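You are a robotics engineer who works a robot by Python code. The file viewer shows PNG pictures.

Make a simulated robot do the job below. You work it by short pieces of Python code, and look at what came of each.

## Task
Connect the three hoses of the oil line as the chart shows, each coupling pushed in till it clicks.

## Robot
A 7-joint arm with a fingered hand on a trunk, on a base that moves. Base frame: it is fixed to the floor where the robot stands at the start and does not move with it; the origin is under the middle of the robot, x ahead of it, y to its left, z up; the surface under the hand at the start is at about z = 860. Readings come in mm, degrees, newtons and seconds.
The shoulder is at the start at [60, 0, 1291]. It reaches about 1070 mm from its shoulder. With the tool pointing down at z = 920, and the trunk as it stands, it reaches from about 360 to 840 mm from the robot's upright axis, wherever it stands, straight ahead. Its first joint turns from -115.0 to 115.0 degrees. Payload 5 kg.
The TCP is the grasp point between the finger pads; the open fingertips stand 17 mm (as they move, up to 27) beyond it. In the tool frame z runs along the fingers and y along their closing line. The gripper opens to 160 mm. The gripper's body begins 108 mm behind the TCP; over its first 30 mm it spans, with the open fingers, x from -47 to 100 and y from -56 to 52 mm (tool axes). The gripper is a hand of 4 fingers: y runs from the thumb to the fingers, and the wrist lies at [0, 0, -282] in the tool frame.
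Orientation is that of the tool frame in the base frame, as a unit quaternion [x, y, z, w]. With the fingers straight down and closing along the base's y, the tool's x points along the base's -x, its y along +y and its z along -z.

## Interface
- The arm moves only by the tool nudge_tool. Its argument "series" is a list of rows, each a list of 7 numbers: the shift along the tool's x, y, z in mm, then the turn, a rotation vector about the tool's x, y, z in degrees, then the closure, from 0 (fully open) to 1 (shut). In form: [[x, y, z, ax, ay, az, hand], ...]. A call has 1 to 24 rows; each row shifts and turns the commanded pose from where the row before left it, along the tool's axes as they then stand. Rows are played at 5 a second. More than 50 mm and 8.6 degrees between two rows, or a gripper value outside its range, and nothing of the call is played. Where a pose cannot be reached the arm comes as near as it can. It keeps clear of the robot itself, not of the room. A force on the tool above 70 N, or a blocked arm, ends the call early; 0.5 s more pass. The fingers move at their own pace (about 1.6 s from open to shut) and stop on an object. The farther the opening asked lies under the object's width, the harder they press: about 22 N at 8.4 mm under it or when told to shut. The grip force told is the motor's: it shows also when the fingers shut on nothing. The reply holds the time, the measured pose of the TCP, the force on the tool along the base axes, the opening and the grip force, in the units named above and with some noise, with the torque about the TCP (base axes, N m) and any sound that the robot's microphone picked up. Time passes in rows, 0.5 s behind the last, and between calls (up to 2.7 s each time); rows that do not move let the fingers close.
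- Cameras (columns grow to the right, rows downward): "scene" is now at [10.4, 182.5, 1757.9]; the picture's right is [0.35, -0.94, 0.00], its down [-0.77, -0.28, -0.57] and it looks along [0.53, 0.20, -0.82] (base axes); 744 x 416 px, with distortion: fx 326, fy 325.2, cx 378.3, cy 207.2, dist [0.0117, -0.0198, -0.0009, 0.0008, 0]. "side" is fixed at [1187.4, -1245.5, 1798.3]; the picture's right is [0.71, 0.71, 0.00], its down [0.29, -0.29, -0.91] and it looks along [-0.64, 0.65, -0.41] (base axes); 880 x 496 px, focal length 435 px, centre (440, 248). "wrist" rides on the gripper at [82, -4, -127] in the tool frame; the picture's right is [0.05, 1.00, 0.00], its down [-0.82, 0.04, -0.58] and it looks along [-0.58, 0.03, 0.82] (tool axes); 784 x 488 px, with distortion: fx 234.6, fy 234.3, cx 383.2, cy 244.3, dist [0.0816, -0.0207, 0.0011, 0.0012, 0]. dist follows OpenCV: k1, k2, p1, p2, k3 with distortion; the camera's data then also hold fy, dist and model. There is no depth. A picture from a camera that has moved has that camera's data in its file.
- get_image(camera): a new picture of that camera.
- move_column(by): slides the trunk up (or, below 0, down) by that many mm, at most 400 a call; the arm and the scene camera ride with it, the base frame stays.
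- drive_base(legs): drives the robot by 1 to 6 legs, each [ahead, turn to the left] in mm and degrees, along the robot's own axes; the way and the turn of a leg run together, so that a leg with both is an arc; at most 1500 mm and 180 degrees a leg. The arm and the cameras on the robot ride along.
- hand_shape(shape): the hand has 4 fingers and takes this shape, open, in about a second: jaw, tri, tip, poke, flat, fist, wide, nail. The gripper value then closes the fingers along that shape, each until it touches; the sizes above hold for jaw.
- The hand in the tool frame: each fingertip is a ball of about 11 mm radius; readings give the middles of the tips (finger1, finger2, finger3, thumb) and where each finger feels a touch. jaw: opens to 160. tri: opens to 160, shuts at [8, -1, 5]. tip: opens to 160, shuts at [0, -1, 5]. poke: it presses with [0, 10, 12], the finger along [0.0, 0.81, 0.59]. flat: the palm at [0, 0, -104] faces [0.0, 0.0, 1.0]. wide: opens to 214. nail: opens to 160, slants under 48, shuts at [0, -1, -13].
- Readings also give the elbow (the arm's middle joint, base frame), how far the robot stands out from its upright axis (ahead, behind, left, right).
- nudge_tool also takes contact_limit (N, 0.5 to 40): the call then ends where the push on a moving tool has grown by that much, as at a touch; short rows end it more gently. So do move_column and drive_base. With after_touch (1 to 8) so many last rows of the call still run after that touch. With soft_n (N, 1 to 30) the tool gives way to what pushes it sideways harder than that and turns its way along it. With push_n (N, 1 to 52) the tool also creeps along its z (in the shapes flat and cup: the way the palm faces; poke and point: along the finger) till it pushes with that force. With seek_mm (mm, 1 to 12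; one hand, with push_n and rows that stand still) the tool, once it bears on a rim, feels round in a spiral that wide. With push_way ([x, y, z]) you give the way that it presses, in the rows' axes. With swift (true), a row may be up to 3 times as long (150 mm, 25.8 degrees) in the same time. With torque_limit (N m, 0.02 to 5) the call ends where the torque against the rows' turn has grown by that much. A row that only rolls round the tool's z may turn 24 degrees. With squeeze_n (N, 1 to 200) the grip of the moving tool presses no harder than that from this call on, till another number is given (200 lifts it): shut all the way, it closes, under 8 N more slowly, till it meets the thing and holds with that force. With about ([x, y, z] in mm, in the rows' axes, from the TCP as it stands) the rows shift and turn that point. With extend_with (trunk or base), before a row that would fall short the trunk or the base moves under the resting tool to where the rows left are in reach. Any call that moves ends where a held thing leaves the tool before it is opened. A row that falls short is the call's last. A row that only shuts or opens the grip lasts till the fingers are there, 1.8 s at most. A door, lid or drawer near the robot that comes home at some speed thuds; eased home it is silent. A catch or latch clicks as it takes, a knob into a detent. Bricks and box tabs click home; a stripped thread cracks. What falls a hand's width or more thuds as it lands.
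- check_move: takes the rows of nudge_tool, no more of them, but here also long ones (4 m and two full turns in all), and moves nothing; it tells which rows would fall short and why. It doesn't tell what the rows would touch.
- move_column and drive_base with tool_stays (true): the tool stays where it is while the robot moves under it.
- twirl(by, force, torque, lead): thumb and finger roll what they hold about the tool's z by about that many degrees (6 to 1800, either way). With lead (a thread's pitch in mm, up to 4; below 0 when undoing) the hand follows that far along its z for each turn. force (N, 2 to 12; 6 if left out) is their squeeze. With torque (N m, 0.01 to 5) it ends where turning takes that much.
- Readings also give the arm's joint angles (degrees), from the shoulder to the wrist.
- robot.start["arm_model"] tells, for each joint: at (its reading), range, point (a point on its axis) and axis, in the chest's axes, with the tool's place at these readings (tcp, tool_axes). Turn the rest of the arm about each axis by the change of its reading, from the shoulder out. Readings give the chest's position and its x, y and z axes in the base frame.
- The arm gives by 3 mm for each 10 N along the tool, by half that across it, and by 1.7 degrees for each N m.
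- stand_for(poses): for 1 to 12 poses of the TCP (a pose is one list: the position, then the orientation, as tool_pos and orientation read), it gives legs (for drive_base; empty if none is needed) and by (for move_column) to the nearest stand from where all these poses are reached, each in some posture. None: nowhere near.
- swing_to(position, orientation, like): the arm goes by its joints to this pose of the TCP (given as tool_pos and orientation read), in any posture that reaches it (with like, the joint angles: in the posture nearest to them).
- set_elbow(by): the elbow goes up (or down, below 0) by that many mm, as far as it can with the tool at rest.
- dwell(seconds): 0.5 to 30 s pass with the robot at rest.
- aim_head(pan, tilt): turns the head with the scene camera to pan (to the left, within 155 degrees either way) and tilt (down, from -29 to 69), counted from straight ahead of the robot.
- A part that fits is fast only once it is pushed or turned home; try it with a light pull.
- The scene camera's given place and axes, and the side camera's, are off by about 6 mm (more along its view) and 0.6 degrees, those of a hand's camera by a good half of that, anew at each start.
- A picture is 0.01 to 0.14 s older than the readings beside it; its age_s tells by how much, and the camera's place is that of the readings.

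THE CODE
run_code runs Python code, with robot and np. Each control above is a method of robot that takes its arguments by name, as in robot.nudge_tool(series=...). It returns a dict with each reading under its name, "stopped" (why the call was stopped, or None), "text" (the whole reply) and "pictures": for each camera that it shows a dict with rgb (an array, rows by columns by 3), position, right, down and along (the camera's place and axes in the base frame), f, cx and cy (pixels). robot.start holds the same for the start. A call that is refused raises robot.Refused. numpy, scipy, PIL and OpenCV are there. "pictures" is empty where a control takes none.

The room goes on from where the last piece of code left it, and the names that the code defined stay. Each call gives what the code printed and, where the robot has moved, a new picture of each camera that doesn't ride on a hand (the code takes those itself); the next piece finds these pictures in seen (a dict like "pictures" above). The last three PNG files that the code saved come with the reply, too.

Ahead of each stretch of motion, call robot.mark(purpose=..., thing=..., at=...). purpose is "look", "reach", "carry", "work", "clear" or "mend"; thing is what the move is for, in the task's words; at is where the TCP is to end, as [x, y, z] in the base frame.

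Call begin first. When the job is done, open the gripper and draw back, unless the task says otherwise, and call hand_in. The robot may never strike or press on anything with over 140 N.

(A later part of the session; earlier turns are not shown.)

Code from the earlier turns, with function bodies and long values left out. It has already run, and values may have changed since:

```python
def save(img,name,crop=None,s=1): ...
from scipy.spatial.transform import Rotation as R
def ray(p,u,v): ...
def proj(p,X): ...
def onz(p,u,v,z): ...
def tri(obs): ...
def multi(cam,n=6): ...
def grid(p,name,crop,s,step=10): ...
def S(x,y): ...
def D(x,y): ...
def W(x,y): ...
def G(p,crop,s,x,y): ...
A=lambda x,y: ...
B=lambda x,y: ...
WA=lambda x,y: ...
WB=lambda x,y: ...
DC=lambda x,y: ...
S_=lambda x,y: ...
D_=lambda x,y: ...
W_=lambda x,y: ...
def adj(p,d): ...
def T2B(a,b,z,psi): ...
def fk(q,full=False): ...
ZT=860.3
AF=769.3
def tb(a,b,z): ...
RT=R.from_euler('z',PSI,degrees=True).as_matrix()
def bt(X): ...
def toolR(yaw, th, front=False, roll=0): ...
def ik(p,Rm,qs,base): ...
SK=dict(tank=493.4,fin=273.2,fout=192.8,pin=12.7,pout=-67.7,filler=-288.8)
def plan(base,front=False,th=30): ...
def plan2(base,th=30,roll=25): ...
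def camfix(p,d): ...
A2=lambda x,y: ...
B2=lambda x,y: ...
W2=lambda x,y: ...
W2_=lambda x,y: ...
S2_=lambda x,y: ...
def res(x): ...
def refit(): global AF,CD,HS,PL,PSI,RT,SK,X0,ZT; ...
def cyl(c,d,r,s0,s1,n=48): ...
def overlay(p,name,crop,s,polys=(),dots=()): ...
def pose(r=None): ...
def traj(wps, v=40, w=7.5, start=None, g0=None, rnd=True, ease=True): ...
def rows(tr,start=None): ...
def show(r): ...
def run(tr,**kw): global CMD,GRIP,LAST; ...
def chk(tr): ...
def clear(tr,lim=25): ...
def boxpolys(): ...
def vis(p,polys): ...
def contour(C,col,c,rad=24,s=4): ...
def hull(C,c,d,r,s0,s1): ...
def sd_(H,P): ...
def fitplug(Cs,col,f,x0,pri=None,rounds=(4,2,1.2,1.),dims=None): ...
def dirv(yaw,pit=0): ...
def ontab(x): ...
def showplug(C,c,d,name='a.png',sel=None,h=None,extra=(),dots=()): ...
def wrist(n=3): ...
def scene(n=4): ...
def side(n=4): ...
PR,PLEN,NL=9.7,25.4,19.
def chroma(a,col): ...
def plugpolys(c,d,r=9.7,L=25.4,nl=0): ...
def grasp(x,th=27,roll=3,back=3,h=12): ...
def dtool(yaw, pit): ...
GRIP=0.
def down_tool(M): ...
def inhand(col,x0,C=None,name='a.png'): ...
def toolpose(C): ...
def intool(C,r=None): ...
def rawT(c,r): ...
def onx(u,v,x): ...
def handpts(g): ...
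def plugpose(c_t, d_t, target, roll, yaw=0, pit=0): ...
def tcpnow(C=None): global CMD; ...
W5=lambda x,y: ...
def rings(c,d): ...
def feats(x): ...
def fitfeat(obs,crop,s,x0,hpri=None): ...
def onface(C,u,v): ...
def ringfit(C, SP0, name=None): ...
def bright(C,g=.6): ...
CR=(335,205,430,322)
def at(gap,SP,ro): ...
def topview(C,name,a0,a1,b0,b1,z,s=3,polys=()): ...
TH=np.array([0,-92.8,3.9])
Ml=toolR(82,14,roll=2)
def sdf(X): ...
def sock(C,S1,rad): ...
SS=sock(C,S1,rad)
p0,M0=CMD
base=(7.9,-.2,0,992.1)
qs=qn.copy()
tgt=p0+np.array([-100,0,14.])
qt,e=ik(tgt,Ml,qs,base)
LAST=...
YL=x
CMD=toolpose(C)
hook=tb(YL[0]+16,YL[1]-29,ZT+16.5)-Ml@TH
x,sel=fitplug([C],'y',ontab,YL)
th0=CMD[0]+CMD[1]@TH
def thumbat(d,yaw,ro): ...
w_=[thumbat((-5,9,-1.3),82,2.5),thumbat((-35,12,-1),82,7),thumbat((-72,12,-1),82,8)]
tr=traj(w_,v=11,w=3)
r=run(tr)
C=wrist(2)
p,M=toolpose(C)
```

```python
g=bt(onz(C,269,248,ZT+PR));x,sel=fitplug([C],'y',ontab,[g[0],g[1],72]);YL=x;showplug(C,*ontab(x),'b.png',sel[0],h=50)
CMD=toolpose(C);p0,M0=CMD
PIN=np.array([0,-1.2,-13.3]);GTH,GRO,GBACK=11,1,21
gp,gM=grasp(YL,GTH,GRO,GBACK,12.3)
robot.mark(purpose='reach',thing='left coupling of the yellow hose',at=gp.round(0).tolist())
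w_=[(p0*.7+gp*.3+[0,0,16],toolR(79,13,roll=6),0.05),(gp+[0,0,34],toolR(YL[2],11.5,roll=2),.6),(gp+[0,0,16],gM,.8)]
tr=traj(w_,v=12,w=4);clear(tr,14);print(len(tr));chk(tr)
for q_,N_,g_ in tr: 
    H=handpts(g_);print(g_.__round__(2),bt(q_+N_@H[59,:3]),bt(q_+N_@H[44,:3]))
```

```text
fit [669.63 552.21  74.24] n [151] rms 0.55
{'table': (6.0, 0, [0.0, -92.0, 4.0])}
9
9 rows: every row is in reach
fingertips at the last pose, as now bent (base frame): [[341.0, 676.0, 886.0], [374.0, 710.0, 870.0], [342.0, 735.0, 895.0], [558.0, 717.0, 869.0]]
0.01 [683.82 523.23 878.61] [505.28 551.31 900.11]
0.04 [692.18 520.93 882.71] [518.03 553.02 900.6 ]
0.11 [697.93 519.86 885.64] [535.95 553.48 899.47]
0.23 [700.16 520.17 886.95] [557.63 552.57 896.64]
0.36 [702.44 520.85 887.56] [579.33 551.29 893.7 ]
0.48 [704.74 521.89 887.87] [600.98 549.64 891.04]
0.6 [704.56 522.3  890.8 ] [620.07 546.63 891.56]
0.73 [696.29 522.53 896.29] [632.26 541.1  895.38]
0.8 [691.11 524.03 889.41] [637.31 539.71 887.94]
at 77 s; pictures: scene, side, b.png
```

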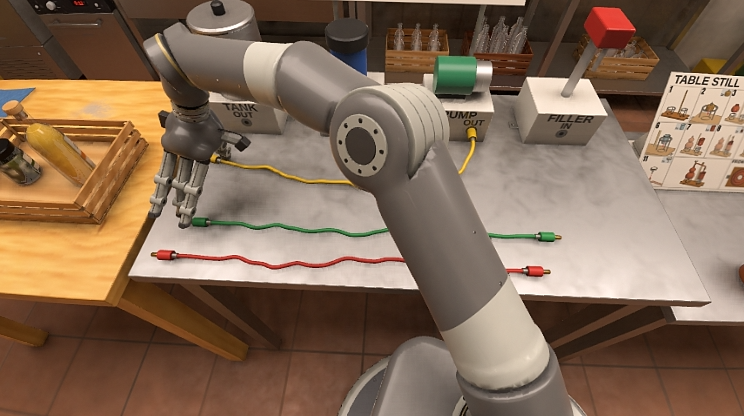

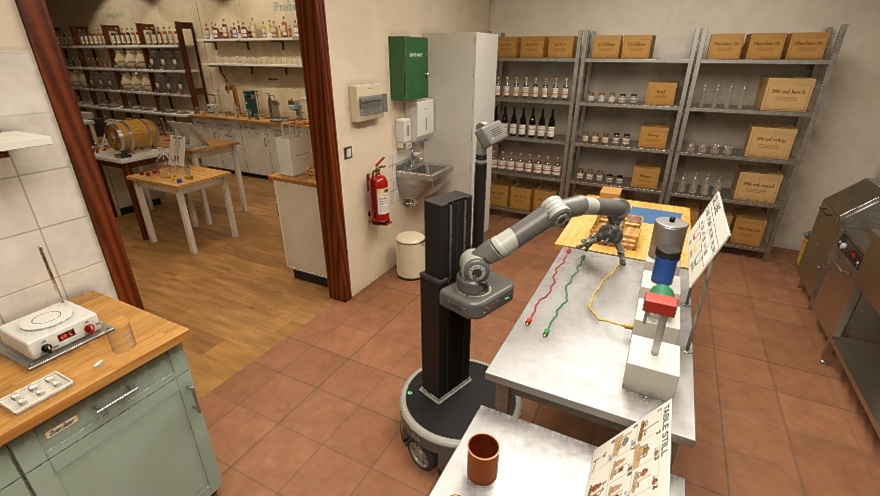

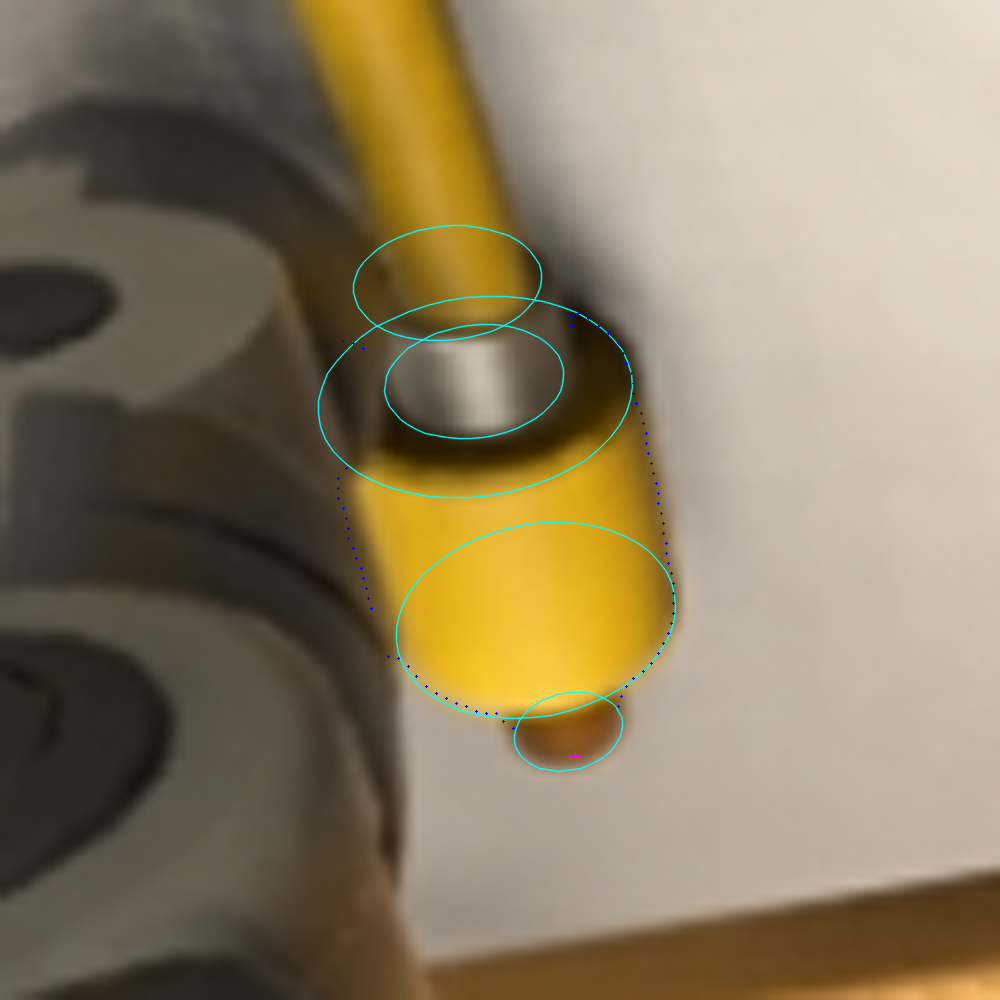

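```python
w_=[(p0*.7+gp*.3+[0,0,17],toolR(79,13,roll=6),0.1),(gp+[0,0,34],toolR(YL[2],11.5,roll=2),.8),(gp+[0,0,18],gM,.8)]
tr=traj(w_,v=12,w=4);tr[0]=(tr[0][0],tr[0][1],0.)
r=run(tr)
def lookplug(col,x0,name='a.png'):
    C=wrist(2);x,sel=fitplug([C],col,ontab,x0);p,M=toolpose(C)
    print('tips',[bt(p+M@np.array(t)) for t in LAST['fingertips']]);print('plug in tool',M.T@(ontab(x)[0]-p),M.T@ontab(x)[1],'pose-cmd',bt(p-CMD[0]))
    overlay(bright(C,.8),name,(290,160,480,320),6,rings(*ontab(x)),[p+M@np.array(t) for t in LAST['fingertips']]);return C,x
C,YL=lookplug('y',YL)
```

```text
t 79.2 stop: None | tcp(tab) [664.04 532.68 878.3 ] F(tab) [0.98 0.42 4.5 ] w 62.7 grip 0.1 q [-54.0, 56.9, 26.5, 44.6, -42.6, 85.6, -135.8] 
  tips [[29.5, 118.7, -9.5], [0.7, 32.0, -11.0], [-30.8, 124.7, -14.9], [0.2, -54.4, 3.7]] err [ 0.79 -2.15  0.9 ] [-0.02 -0.48 -0.06]
  > touch: [-, -, -, [7.6, -62.2, 17.1]]
  > joints allow a turn about the tool's z of: [330.0, -40.0]
fit [671.09 552.02  73.56] n [176] rms 0.6
tips [array([542.24, 535.77, 882.94]), array([633.35, 539.16, 889.04]), array([552.41, 593.31, 899.88]), array([717.26, 518.95, 873.81])]
plug in tool [-17.88  -1.04  11.86] [-0.98 -0.01  0.19] pose-cmd [ 1.55 -1.63  0.65]
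at 79 s; pictures: scene, side, a.png
```

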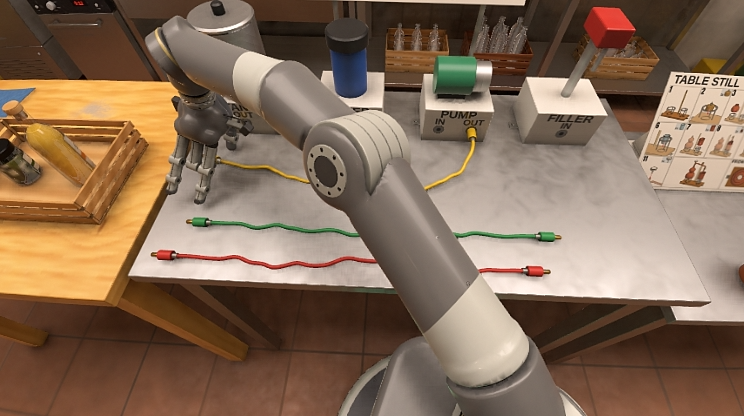

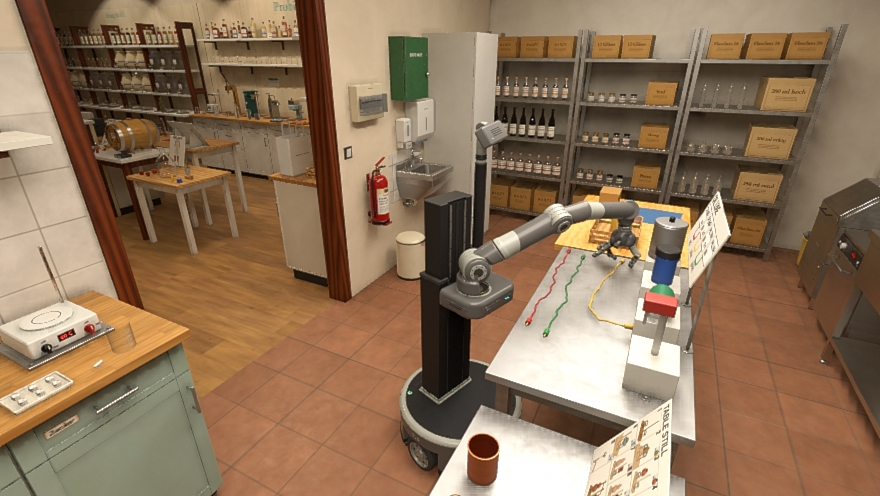

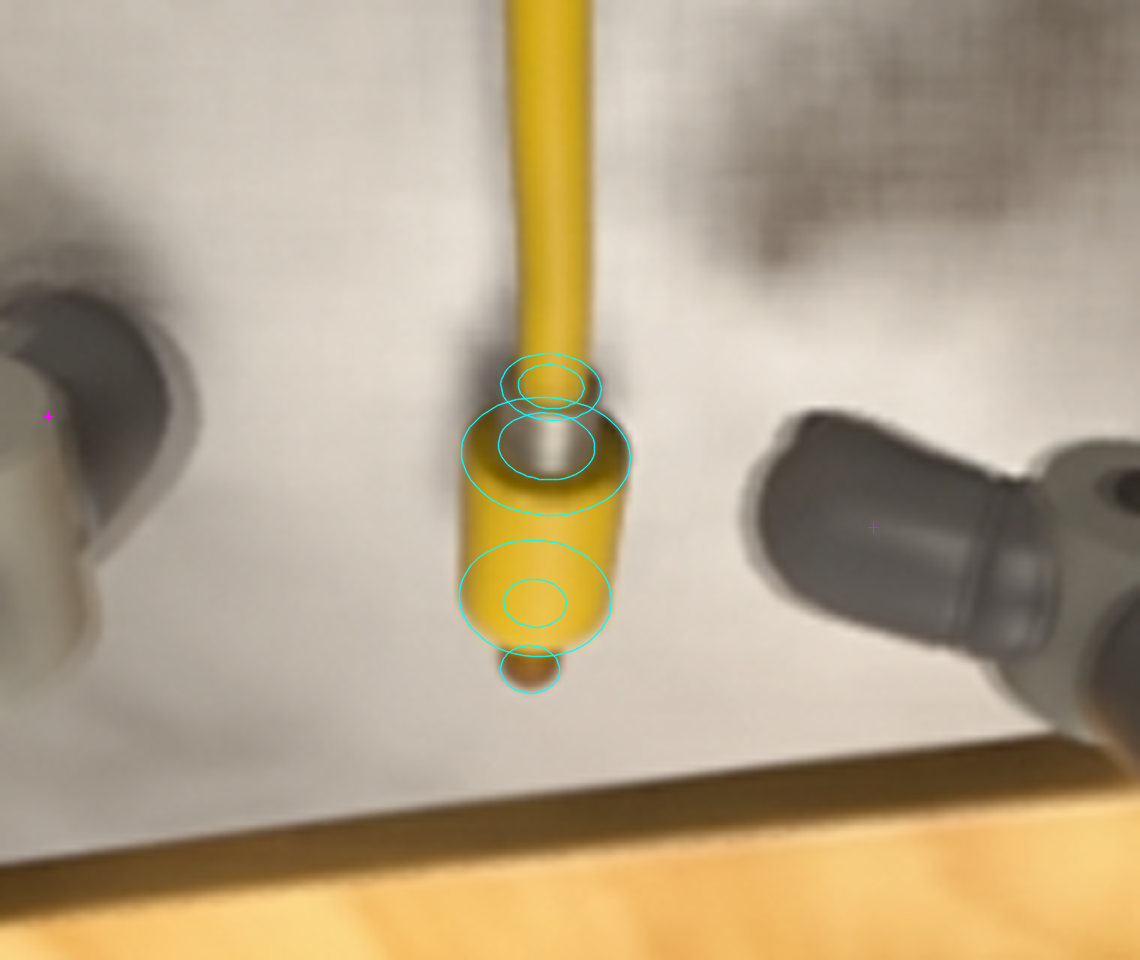

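```python
C,YL=lookplug('y',YL)
```

```text
fit [672.42 554.1   73.89] n [176] rms 0.39
tips [array([542.13, 535.98, 883.53]), array([633.28, 539.5 , 888.84]), array([552.36, 593.53, 900.4 ]), array([717.09, 519.43, 872.87])]
plug in tool [-19.98  -2.1   11.71] [-0.98 -0.01  0.19] pose-cmd [ 1.4  -1.23  0.17]
at 80 s; pictures: a.png
```

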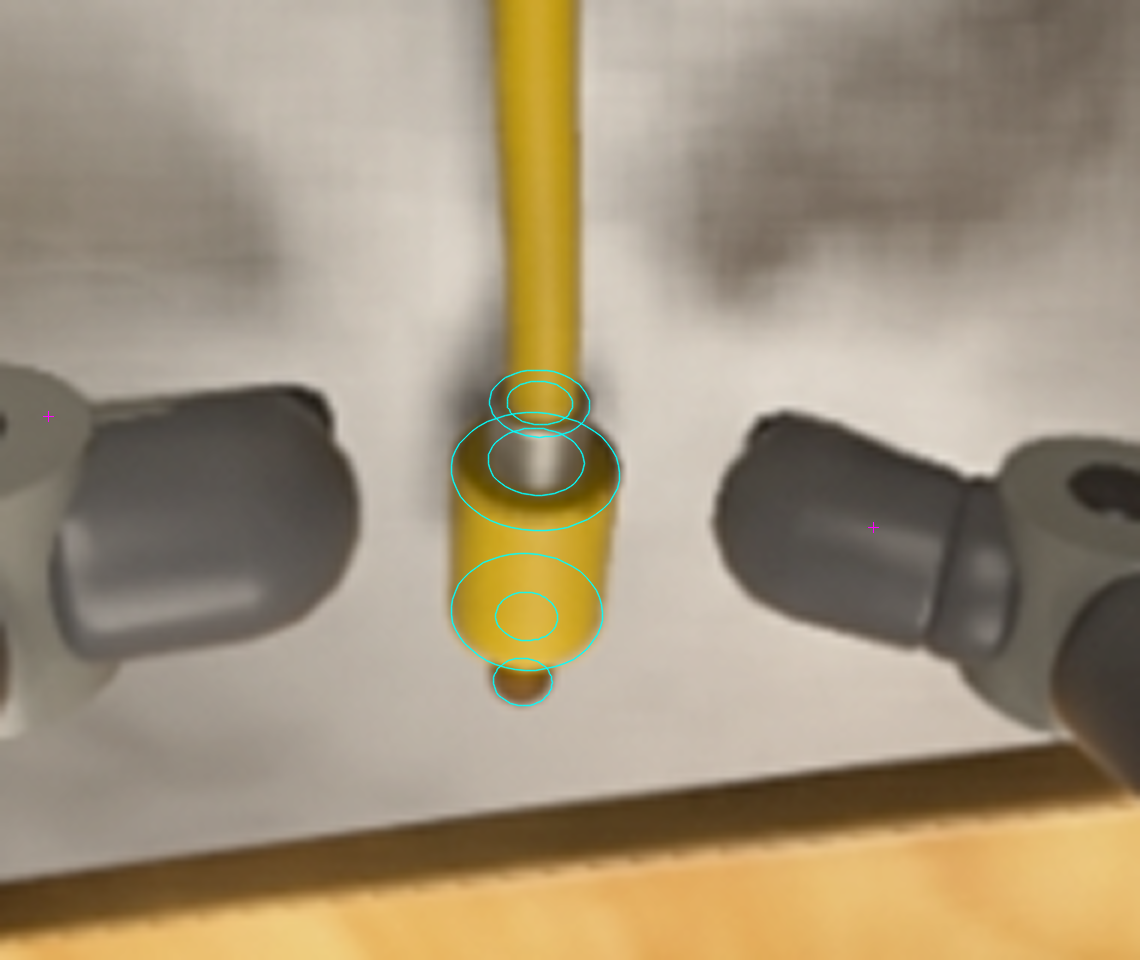

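```python
def pinch(col,x,C):
    global CMD
    CMD=toolpose(C);gp,gM=grasp(x,GTH,GRO,GBACK,12.3)
    tr=traj([(gp+[0,0,4],gM),(gp-[0,0,2],gM)],v=4.5,ease=False,rnd=False)
    tr=traj([(gp+[0,0,3],gM)],v=5,ease=False)+[(gp+[0,0,3-1.5*k],gM,GRIP) for k in(1,2,3,4)]
    r=run(tr,contact_limit=2.5)
    C,x=lookplug(col,x,'b.png');p,M=toolpose(C);c=M.T@(ontab(x)[0]-p);d=M.T@ontab(x)[1]
    if abs(c[0]+20.3)>2 or abs(c[1]+.8)>3 or abs(d[1])>.07: print('not in line');return C,x,False
    p,M=CMD
    r=run([(p,M,1.0)]*3,squeeze_n=6,push_n=4,push_way=down_tool(M))
    C=wrist(2);grid(bright(C,.7),'a.png',CR,10,10);return C,x,True
C,YL,ok=pinch('y',YL,C)
```

```text
t 81.9 stop: stopped in row 7: the force on the tool changed by as much as was asked; the commanded pose now lies on the row's line, as far along as the tool got | tcp(tab) [662.83 537.39 859.1 ] F(tab) [ 0.22 -0.28  1.3 ] w 32.7 grip 0.0 q [-54.1, 58.5, 26.5, 44.3, -42.1, 84.2, -134.8] 
  tips [[30.1, 124.2, -14.7], [0.3, 26.5, -11.8], [-30.8, 124.7, -14.9], [0.3, -28.5, -13.2]] err [-3.09  0.63  2.7 ] [-0.2   0.21 -0.13]
  > touch: [-, -, -, [7.9, -20.0, -2.0]]
  > joints allow a turn about the tool's z of: [330.0, -40.0]
  > stopped in row 7: the force on the tool changed by as much as was asked; the commanded pose now lies on the row's line, as far along as the tool got
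fit [670.53 554.42  73.81] n [187] rms 0.47
tips [array([536.07, 541.28, 872.2 ]), array([638.24, 542.86, 873.12]), array([552.36, 598.77, 883.98]), array([691.03, 527.37, 873.43])]
plug in tool [-18.86  -1.38  -5.29] [-0.98 -0.    0.19] pose-cmd [1.36 0.64 1.98]
t 84.6 stop: None | tcp(tab) [661.34 537.98 860.7 ] F(tab) [-2.43 -0.05  6.  ] w 2.8 grip 6.5 q [-53.9, 58.9, 26.8, 43.6, -41.7, 85.3, -135.5] 
  tips [[30.4, 118.1, -9.5], [-0.2, 10.2, -11.2], [-30.3, 101.2, 1.5], [0.1, -17.0, -13.8]] err [-1.49  0.59  1.6 ] [-0.1   1.05  0.1 ]
  > mean force: [-1.33, -0.31, 4.77]
  > touch: [[32.3, 117.2, -0.7], [-7.8, 6.3, -10.0], [-29.4, 100.0, 10.3], [-9.2, -9.5, -7.2]]
  > joints allow a turn about the tool's z of: [330.0, -40.0]
at 85 s; pictures: scene, side, b.png, a.png
```

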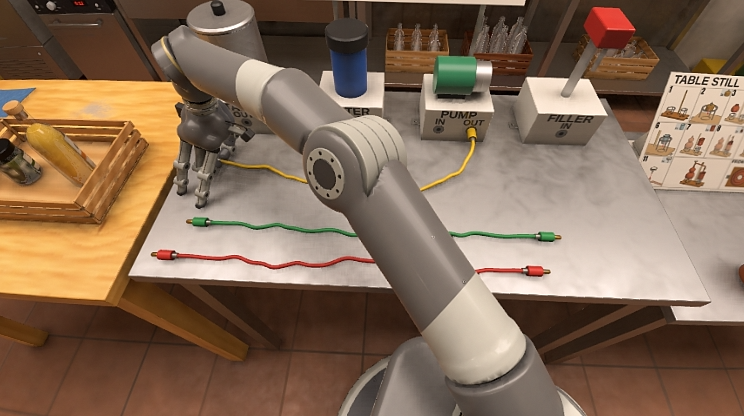

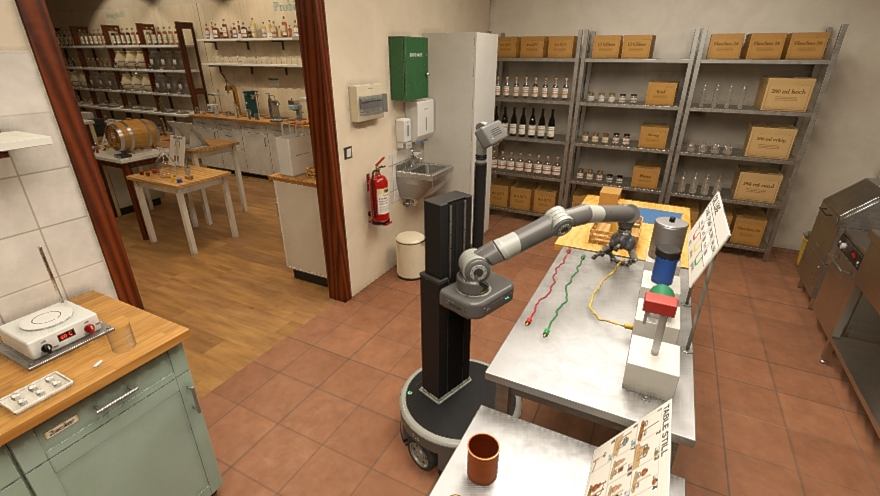

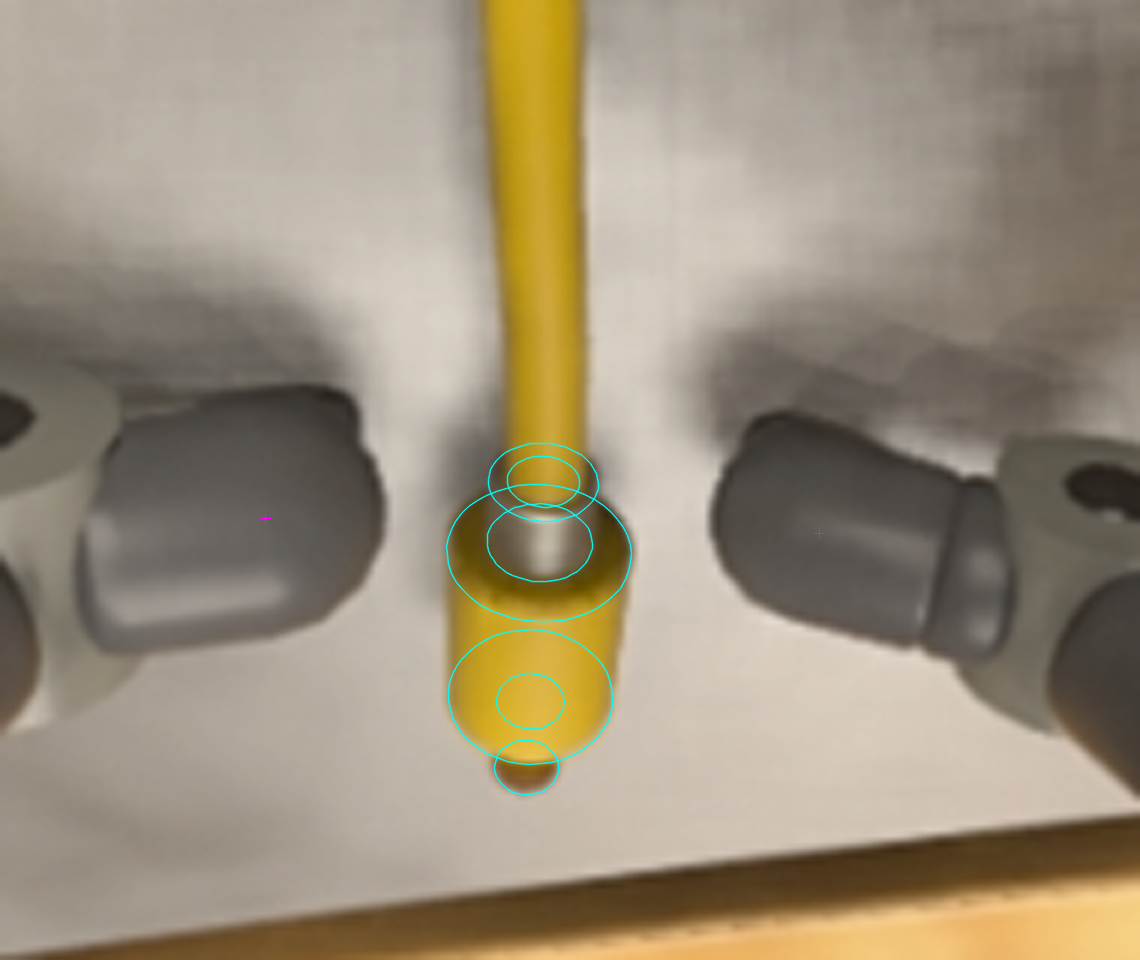

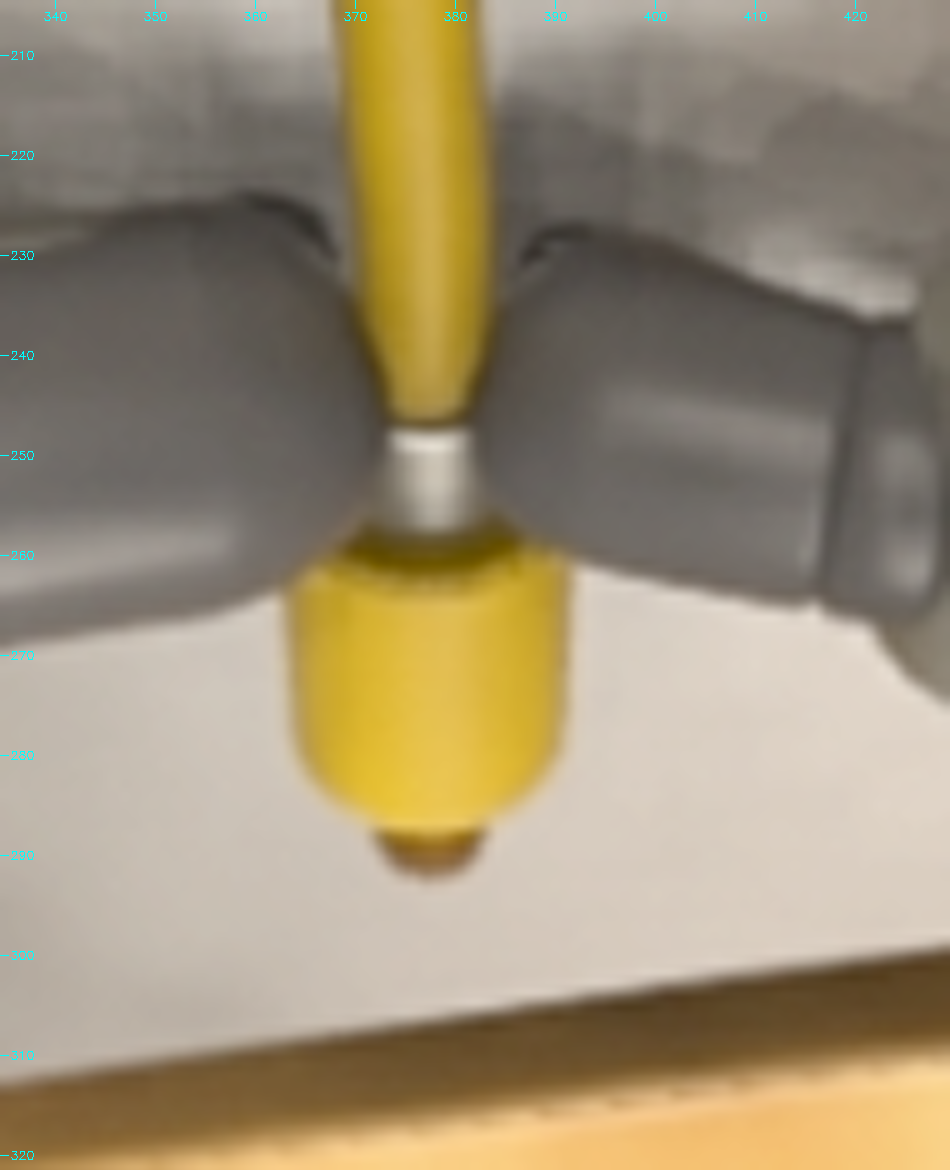

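```python
IH=np.array([-21.5,-1.8,-4.2,2,10.5]);c_t,d_t=IH[:3],dtool(*IH[3:])
CMD=(CMD[0]-[0,0,2.5],CMD[1]);p0,M0=CMD
RO=12;SP=np.array([AF+1,SK['fin'],ZT+HS])
robot.mark(purpose='carry',thing='left coupling of the yellow hose to FILTER IN',at=at(16,SP,RO)[0].round(0).tolist())
t1=traj([(p0+tb(0,-4,26),R.from_rotvec(dirv(YL[2])*np.radians(5)).as_matrix()@M0)],v=9)
t2=traj([plugpose(c_t,d_t,tb(672,440,ZT+70),9,48),plugpose(c_t,d_t,tb(680,310,ZT+62),12,12),plugpose(c_t,d_t,tb(696,SP[1],SP[2]+2),12,0),at(16,SP,RO)],v=24,w=6.5,start=t1[-1][:2])
clear(t2,20);chk(t1+t2)
r=run(t1)
if r['grip_force']>1.5 and 'touch' in r['text']:
    r=run(t2,squeeze_n=14)
C=wrist(3);grid(bright(C,.7),'a.png',CR,10,10)
```

```text
{'table': (18.8, 0, [30.0, 94.0, 6.0])}
19 rows: every row is in reach
fingertips at the last pose, as now bent (base frame): [[521.0, 578.0, 920.0], [579.0, 483.0, 906.0], [584.0, 579.0, 918.0], [585.0, 457.0, 903.0]]
t 85.9 stop: None | tcp(tab) [661.41 532.69 885.  ] F(tab) [ 0.44  0.07 -0.3 ] w 2.8 grip 3.3 q [-53.7, 60.2, 27.1, 37.5, -41.7, 93.4, -140.9] 
  tips [[29.6, 107.2, -2.4], [-0.2, 10.2, -11.2], [-29.6, 108.2, -2.0], [0.1, -17.0, -13.8]] err [ 0.07 -1.28  0.8 ] [-0.05 -1.42  0.02]
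  > touch: [-, [-8.7, 6.0, -9.7], -, [-9.1, -9.4, -9.1]]
  > joints allow a turn about the tool's z of: [330.0, -30.0]
t 89.4 stop: None | tcp(tab) [699.95 271.85 891.9 ] F(tab) [-0.03  0.22 -0.3 ] w 0.0 grip 6.0 q [-33.1, 26.8, 16.8, 93.4, -18.7, 52.4, -68.8] 
  tips [[30.6, 95.2, 4.8], [0.1, 9.2, -11.1], [-30.3, 93.9, 4.4], [0.2, -16.2, -13.0]] err [-0.52 -2.47  0.78] [ 0.15 -1.23 -0.17]
  > touch: [-, [-9.6, 5.9, -8.5], -, [-8.7, -8.4, -6.9]]
  > joints allow a turn about the tool's z of: [340.0, -120.0]
at 89 s; pictures: scene, side, a.png
```

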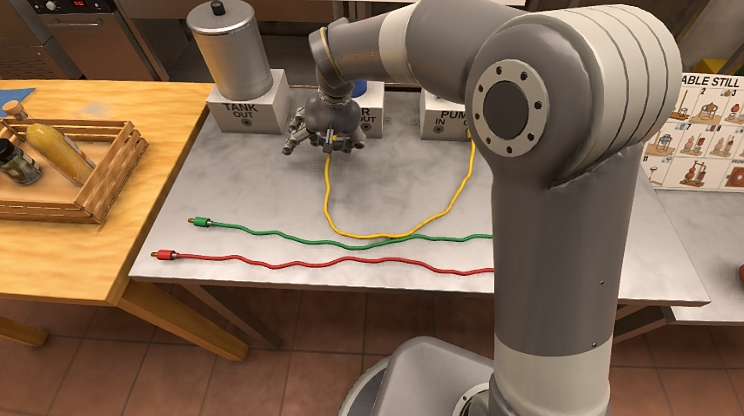

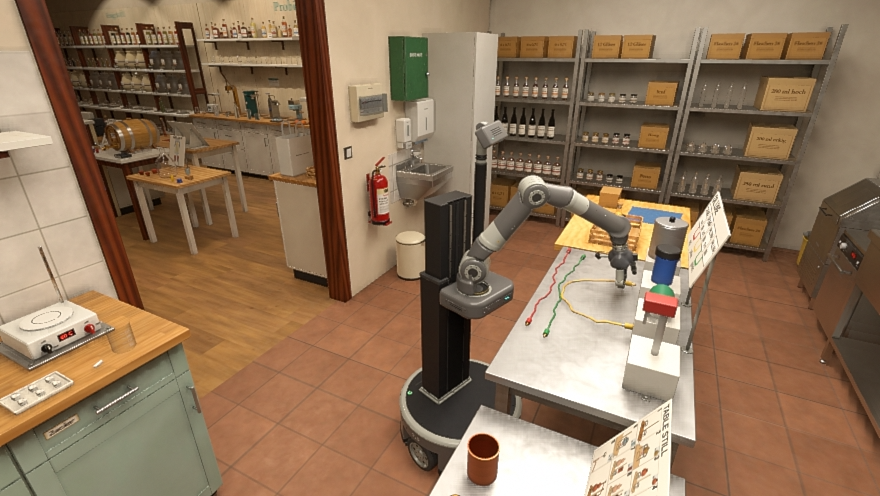

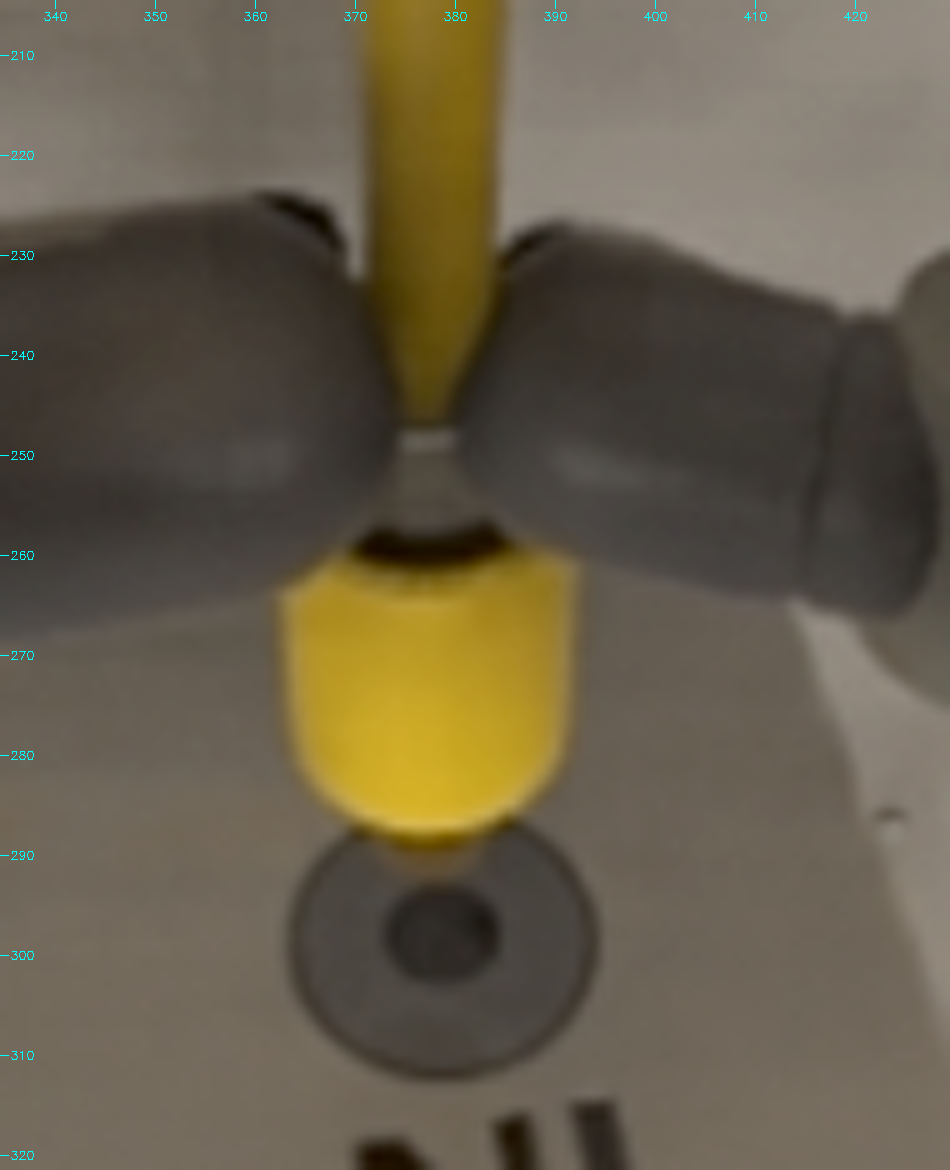

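```python
def aim(obs,hole,RO,go=True,gap=3.5):
    global IH,c_t,d_t,CMD,SS,C
    IH=fitfeat(obs,CR,10,IH,(4.8,.7));c_t,d_t=IH[:3],dtool(*IH[3:])
    S1,rad=ringfit(C,onface(C,*G(0,CR,10,*hole)));SS=sock(C,S1,rad);CMD=toolpose(C);p,M=CMD
    print('socket',SS,'nipple',bt(p+M@(c_t+27*d_t)),bt(M@d_t));clear([at(-17,SS,RO)+(1,)],10)
    if not go: return
    r=run(traj([at(gap,SS,RO)],v=5,w=3))
    C=wrist(3);S1,rad=ringfit(C,SS);SS=sock(C,S1,rad);p,M=toolpose(C);e=SS-bt(p+M@(c_t+27*d_t));print('socket-nipple',e,bt(M@d_t))
    overlay(bright(C,.7),'a.png',CR,10,[cyl(tb(*S1),RT[:,0],rr,0,0)[0] for rr in(13,4.7)]+rings(p+M@c_t,M@d_t));return e
robot.mark(purpose='work',thing='push the yellow coupling into FILTER IN',at=at(-17,SP,RO)[0].round(0).tolist())
e=aim(dict(v1=428,v2=532,v3=574,v4=835,v5=885,bl=287,br=570,nu=431),(443,935),RO)
```

```text
in hand [-22.16  -2.26  -3.04   2.48  10.71] ahead of pinch 23.6, below 4.7 nipple [-48.66  -1.09   1.97] res [-2.7  1.   2.  -0.1 -0.2  1.8 -1.8 -0.  -0.1]
ring [269.65 899.28  13.01] inliers 51
socket [765.63 269.52 899.93] nipple [747.3  268.25 901.27] [1.   0.01 0.02]
{'filterbox': (9.0, 0, [-30.0, 65.0, -59.0])}
t 90.6 stop: None | tcp(tab) [711.35 274.25 894.1 ] F(tab) [0.15 0.48 0.  ] w 0.0 grip 6.4 q [-32.5, 28.8, 16.9, 90.2, -18.7, 54.9, -70.3] 
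  tips [[30.6, 95.2, 4.8], [0.1, 9.2, -11.1], [-30.2, 95.0, 5.2], [0.2, -16.2, -13.0]] err [1.31 0.14 0.46] [0.22 0.09 0.02]
  > touch: [-, [-9.0, 6.3, -9.3], -, [-9.1, -9.2, -7.5]]
  > joints allow a turn about the tool's z of: [340.0, -120.0]
ring [269.37 899.31  12.95] inliers 45
socket-nipple [6.81 0.28 0.08] [1. 0. 0.]
at 91 s; pictures: scene, side, a.png
```

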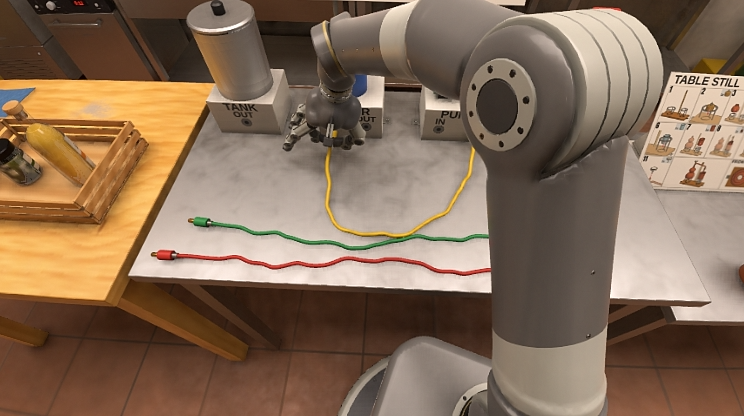

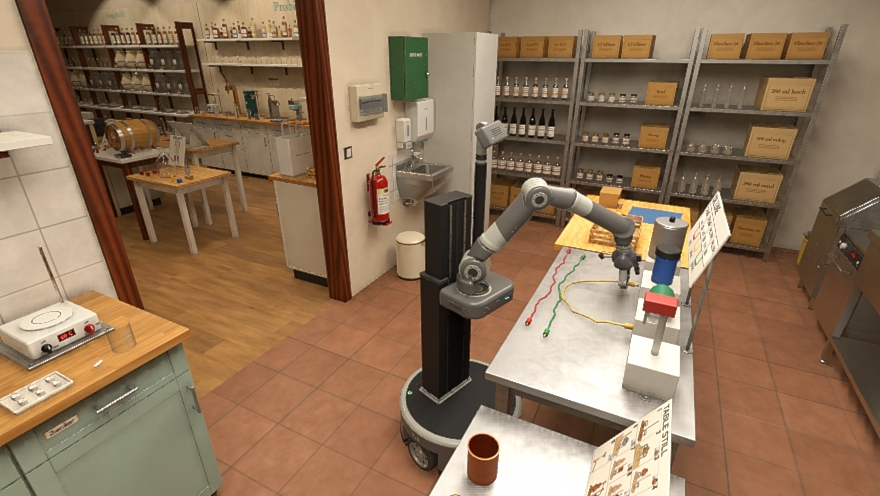

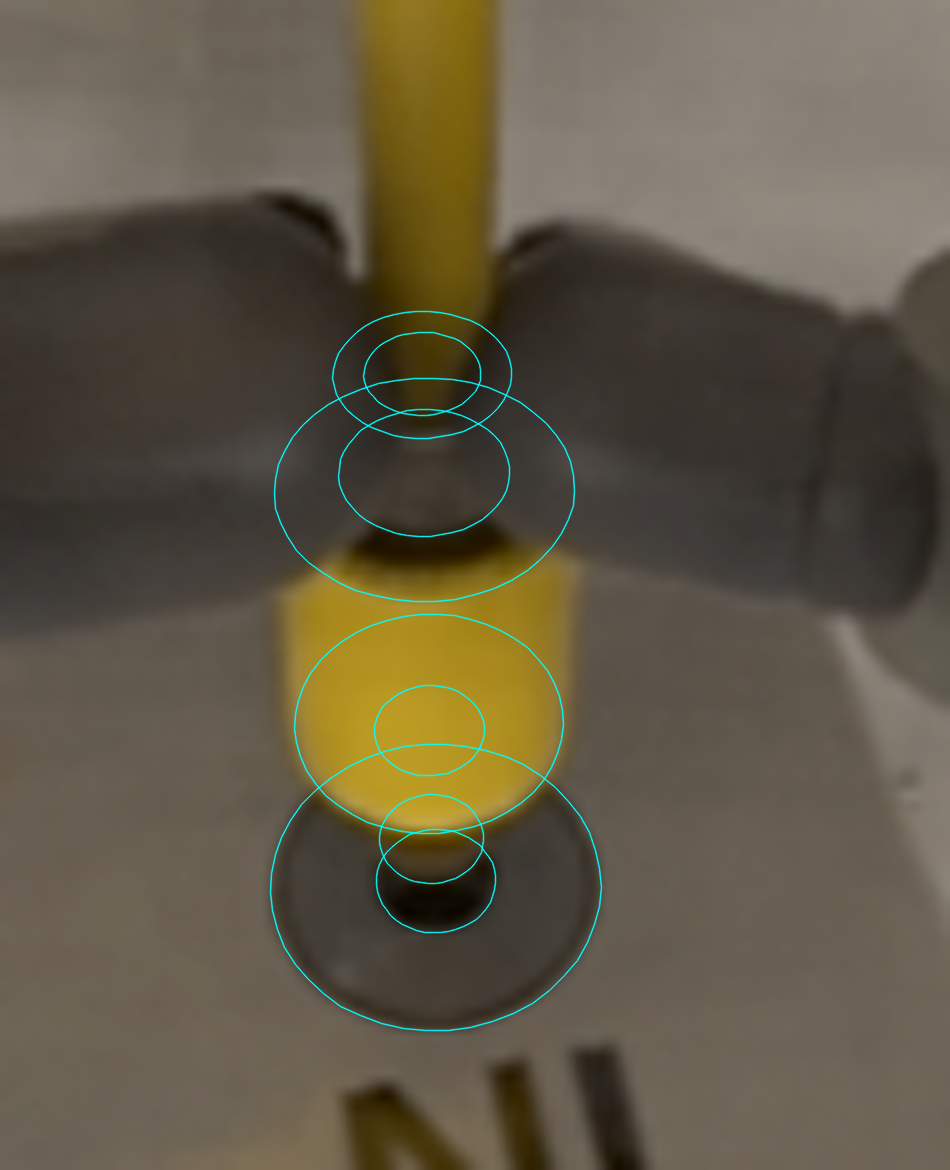

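```python
def push(e,lim=20,extra=13):
    global C
    p0,M0=CMD;L=e[0]-4+17+extra;k=np.clip(e[1:],-1.5,1.5)*.8
    r=run(traj([(p0+tb(2,*k),M0),(p0+tb(L,*k),M0)],v=2.5,ease=False),contact_limit=lim)
    C=wrist(3);p,M=toolpose(C);print('nipple',bt(p+M@(c_t+27*d_t)),r['wrist_torque'])
    grid(bright(C,.7),'a.png',CR,10,10);return r
r=push(e)
```

```text
t 93.9 stop: stopped in row 14: the force on the tool changed by as much as was asked; the commanded pose now lies on the row's line, as far along as the tool got | tcp(tab) [732.15 275.17 891.2 ] F(tab) [-5.38  0.91  0.3 ] w 0.0 grip 13.7 q [-32.5, 32.1, 16.6, 85.0, -19.9, 58.0, -71.6] 
  tips [[30.7, 95.2, 3.7], [-0.5, 7.5, -11.3], [-30.2, 95.0, 5.2], [-0.9, -16.5, -14.0]] err [-10.69   0.83  -2.5 ] [-0.18  0.78 -0.39]
  > touch: [-, [-8.3, 6.5, -9.9], -, [-8.5, -8.5, -7.4]]
  > joints allow a turn about the tool's z of: [340.0, -120.0]
  > heard: snap
  > stopped in row 14: the force on the tool changed by as much as was asked; the commanded pose now lies on the row's line, as far along as the tool got
nipple [781.59 268.68 897.85] [0.03, -0.03, -0.05]
at 94 s; pictures: scene, side, a.png
```

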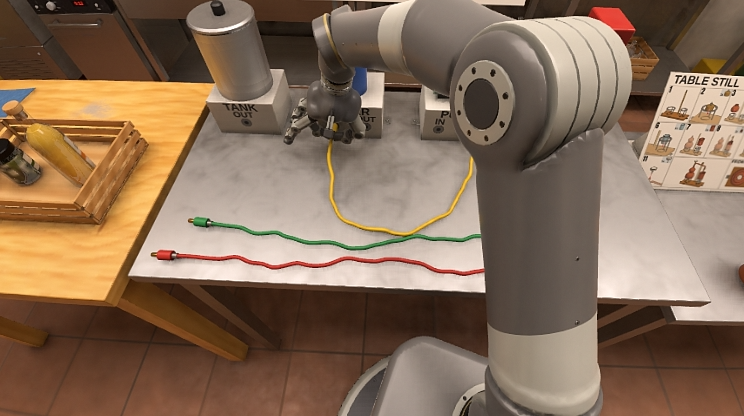

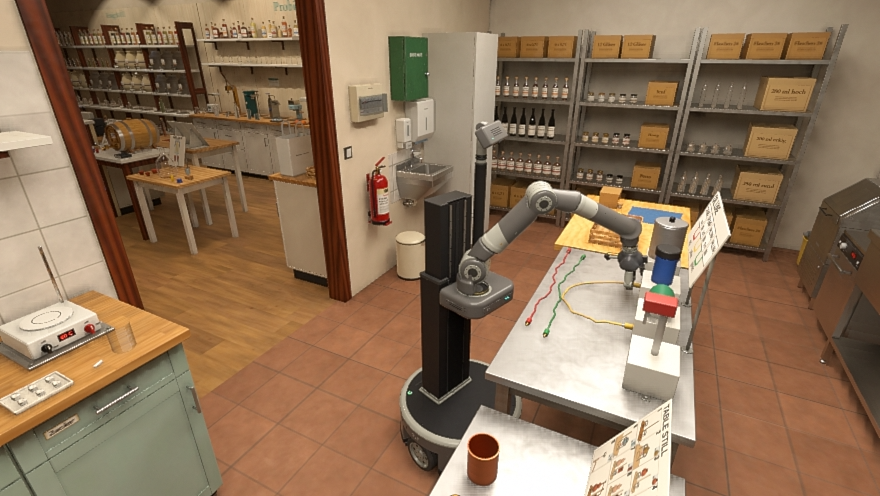

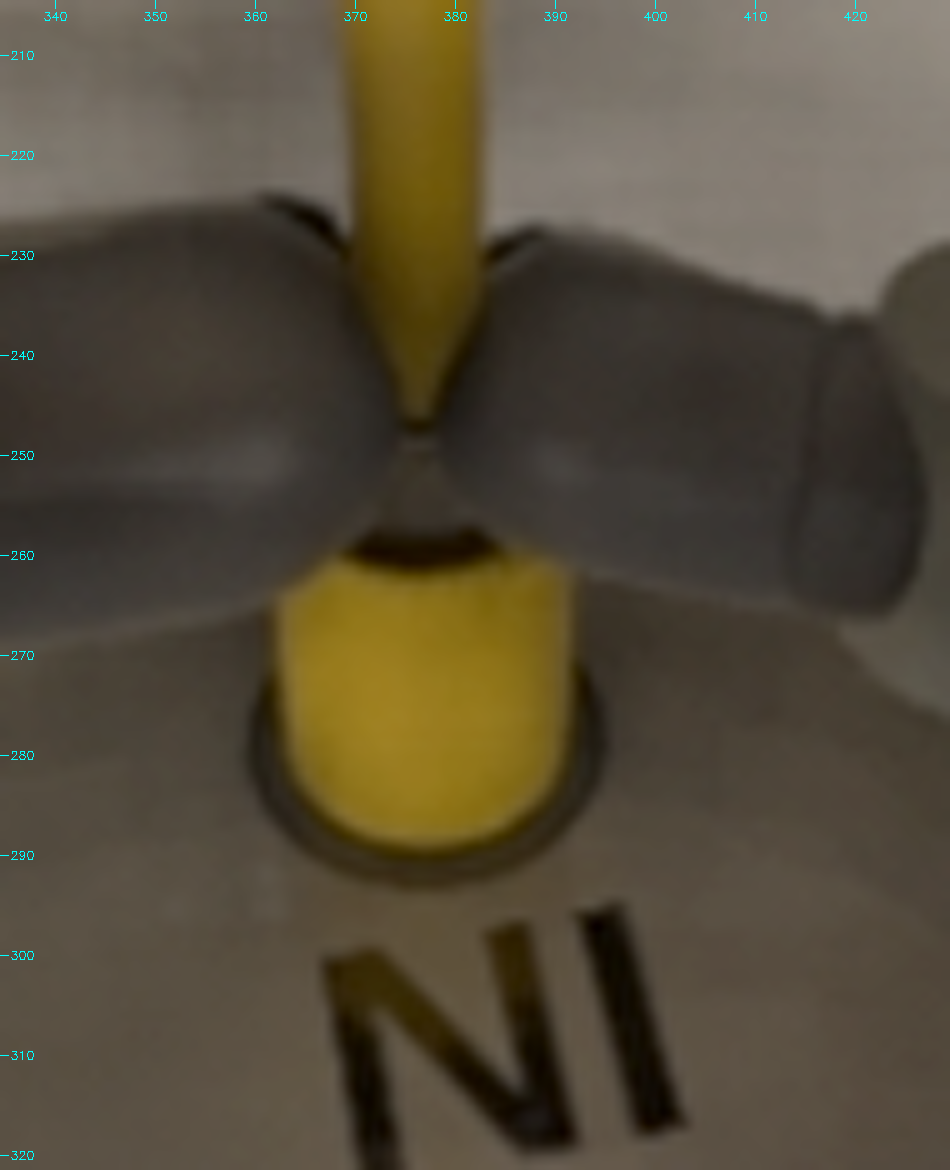

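```python
Cin=C
sn=scene(8)
g=bt(onz(sn,202,222,ZT+PR));x,sel=fitplug([sn],'g',ontab,[g[0],g[1],88],rounds=(1.5,1,.7));GL=x
topview(sn,'b.png',350,820,-380,660,ZT+5,1.5,plugpolys(*ontab(x)))
PLUGGED=['pout','fin']
_sdf2=sdf
def sdf(X):
    o=_sdf2(X)
    for k in PLUGGED:
        a=np.clip(X[:,0],AF-45,AF);o['plug '+k]=np.sqrt((X[:,0]-a)**2+(X[:,1]-SK[k])**2+(X[:,2]-ZT-HS)**2)-np.where(a>AF-29,10,5.5)
    return o
CMD=toolpose(Cin);p0,M0=CMD
GL=GL+[3,0,0]
gp,gM=grasp(GL,GTH,GRO,GBACK,12.3)
def letgo():
    p0,M0=CMD
    return [(p0,M0,.9)]+traj([(p0-M0[:,2]*24+tb(-12,0,4),M0,.9)],v=14,g0=.9)
t1=letgo()
t2=traj([(tb(640,340,ZT+85),toolR(25,11,roll=8),.8),(gp+tb(10,-10,55),toolR(GL[2]-5,GTH,roll=2),.8),(gp+[0,0,18],gM,.8)],v=36,w=7.5,start=t1[-1][:2],g0=.9)
clear(t2,15);chk(t1+t2)
```

```text
fit [488.27 518.1   84.01] n [68] rms 0.32
{}
19 rows: every row is in reach
fingertips at the last pose, as now bent (base frame): [[223.0, 578.0, 868.0], [302.0, 622.0, 888.0], [210.0, 636.0, 879.0], [326.0, 627.0, 891.0]]
at 94 s; pictures: scene, side, b.png
```

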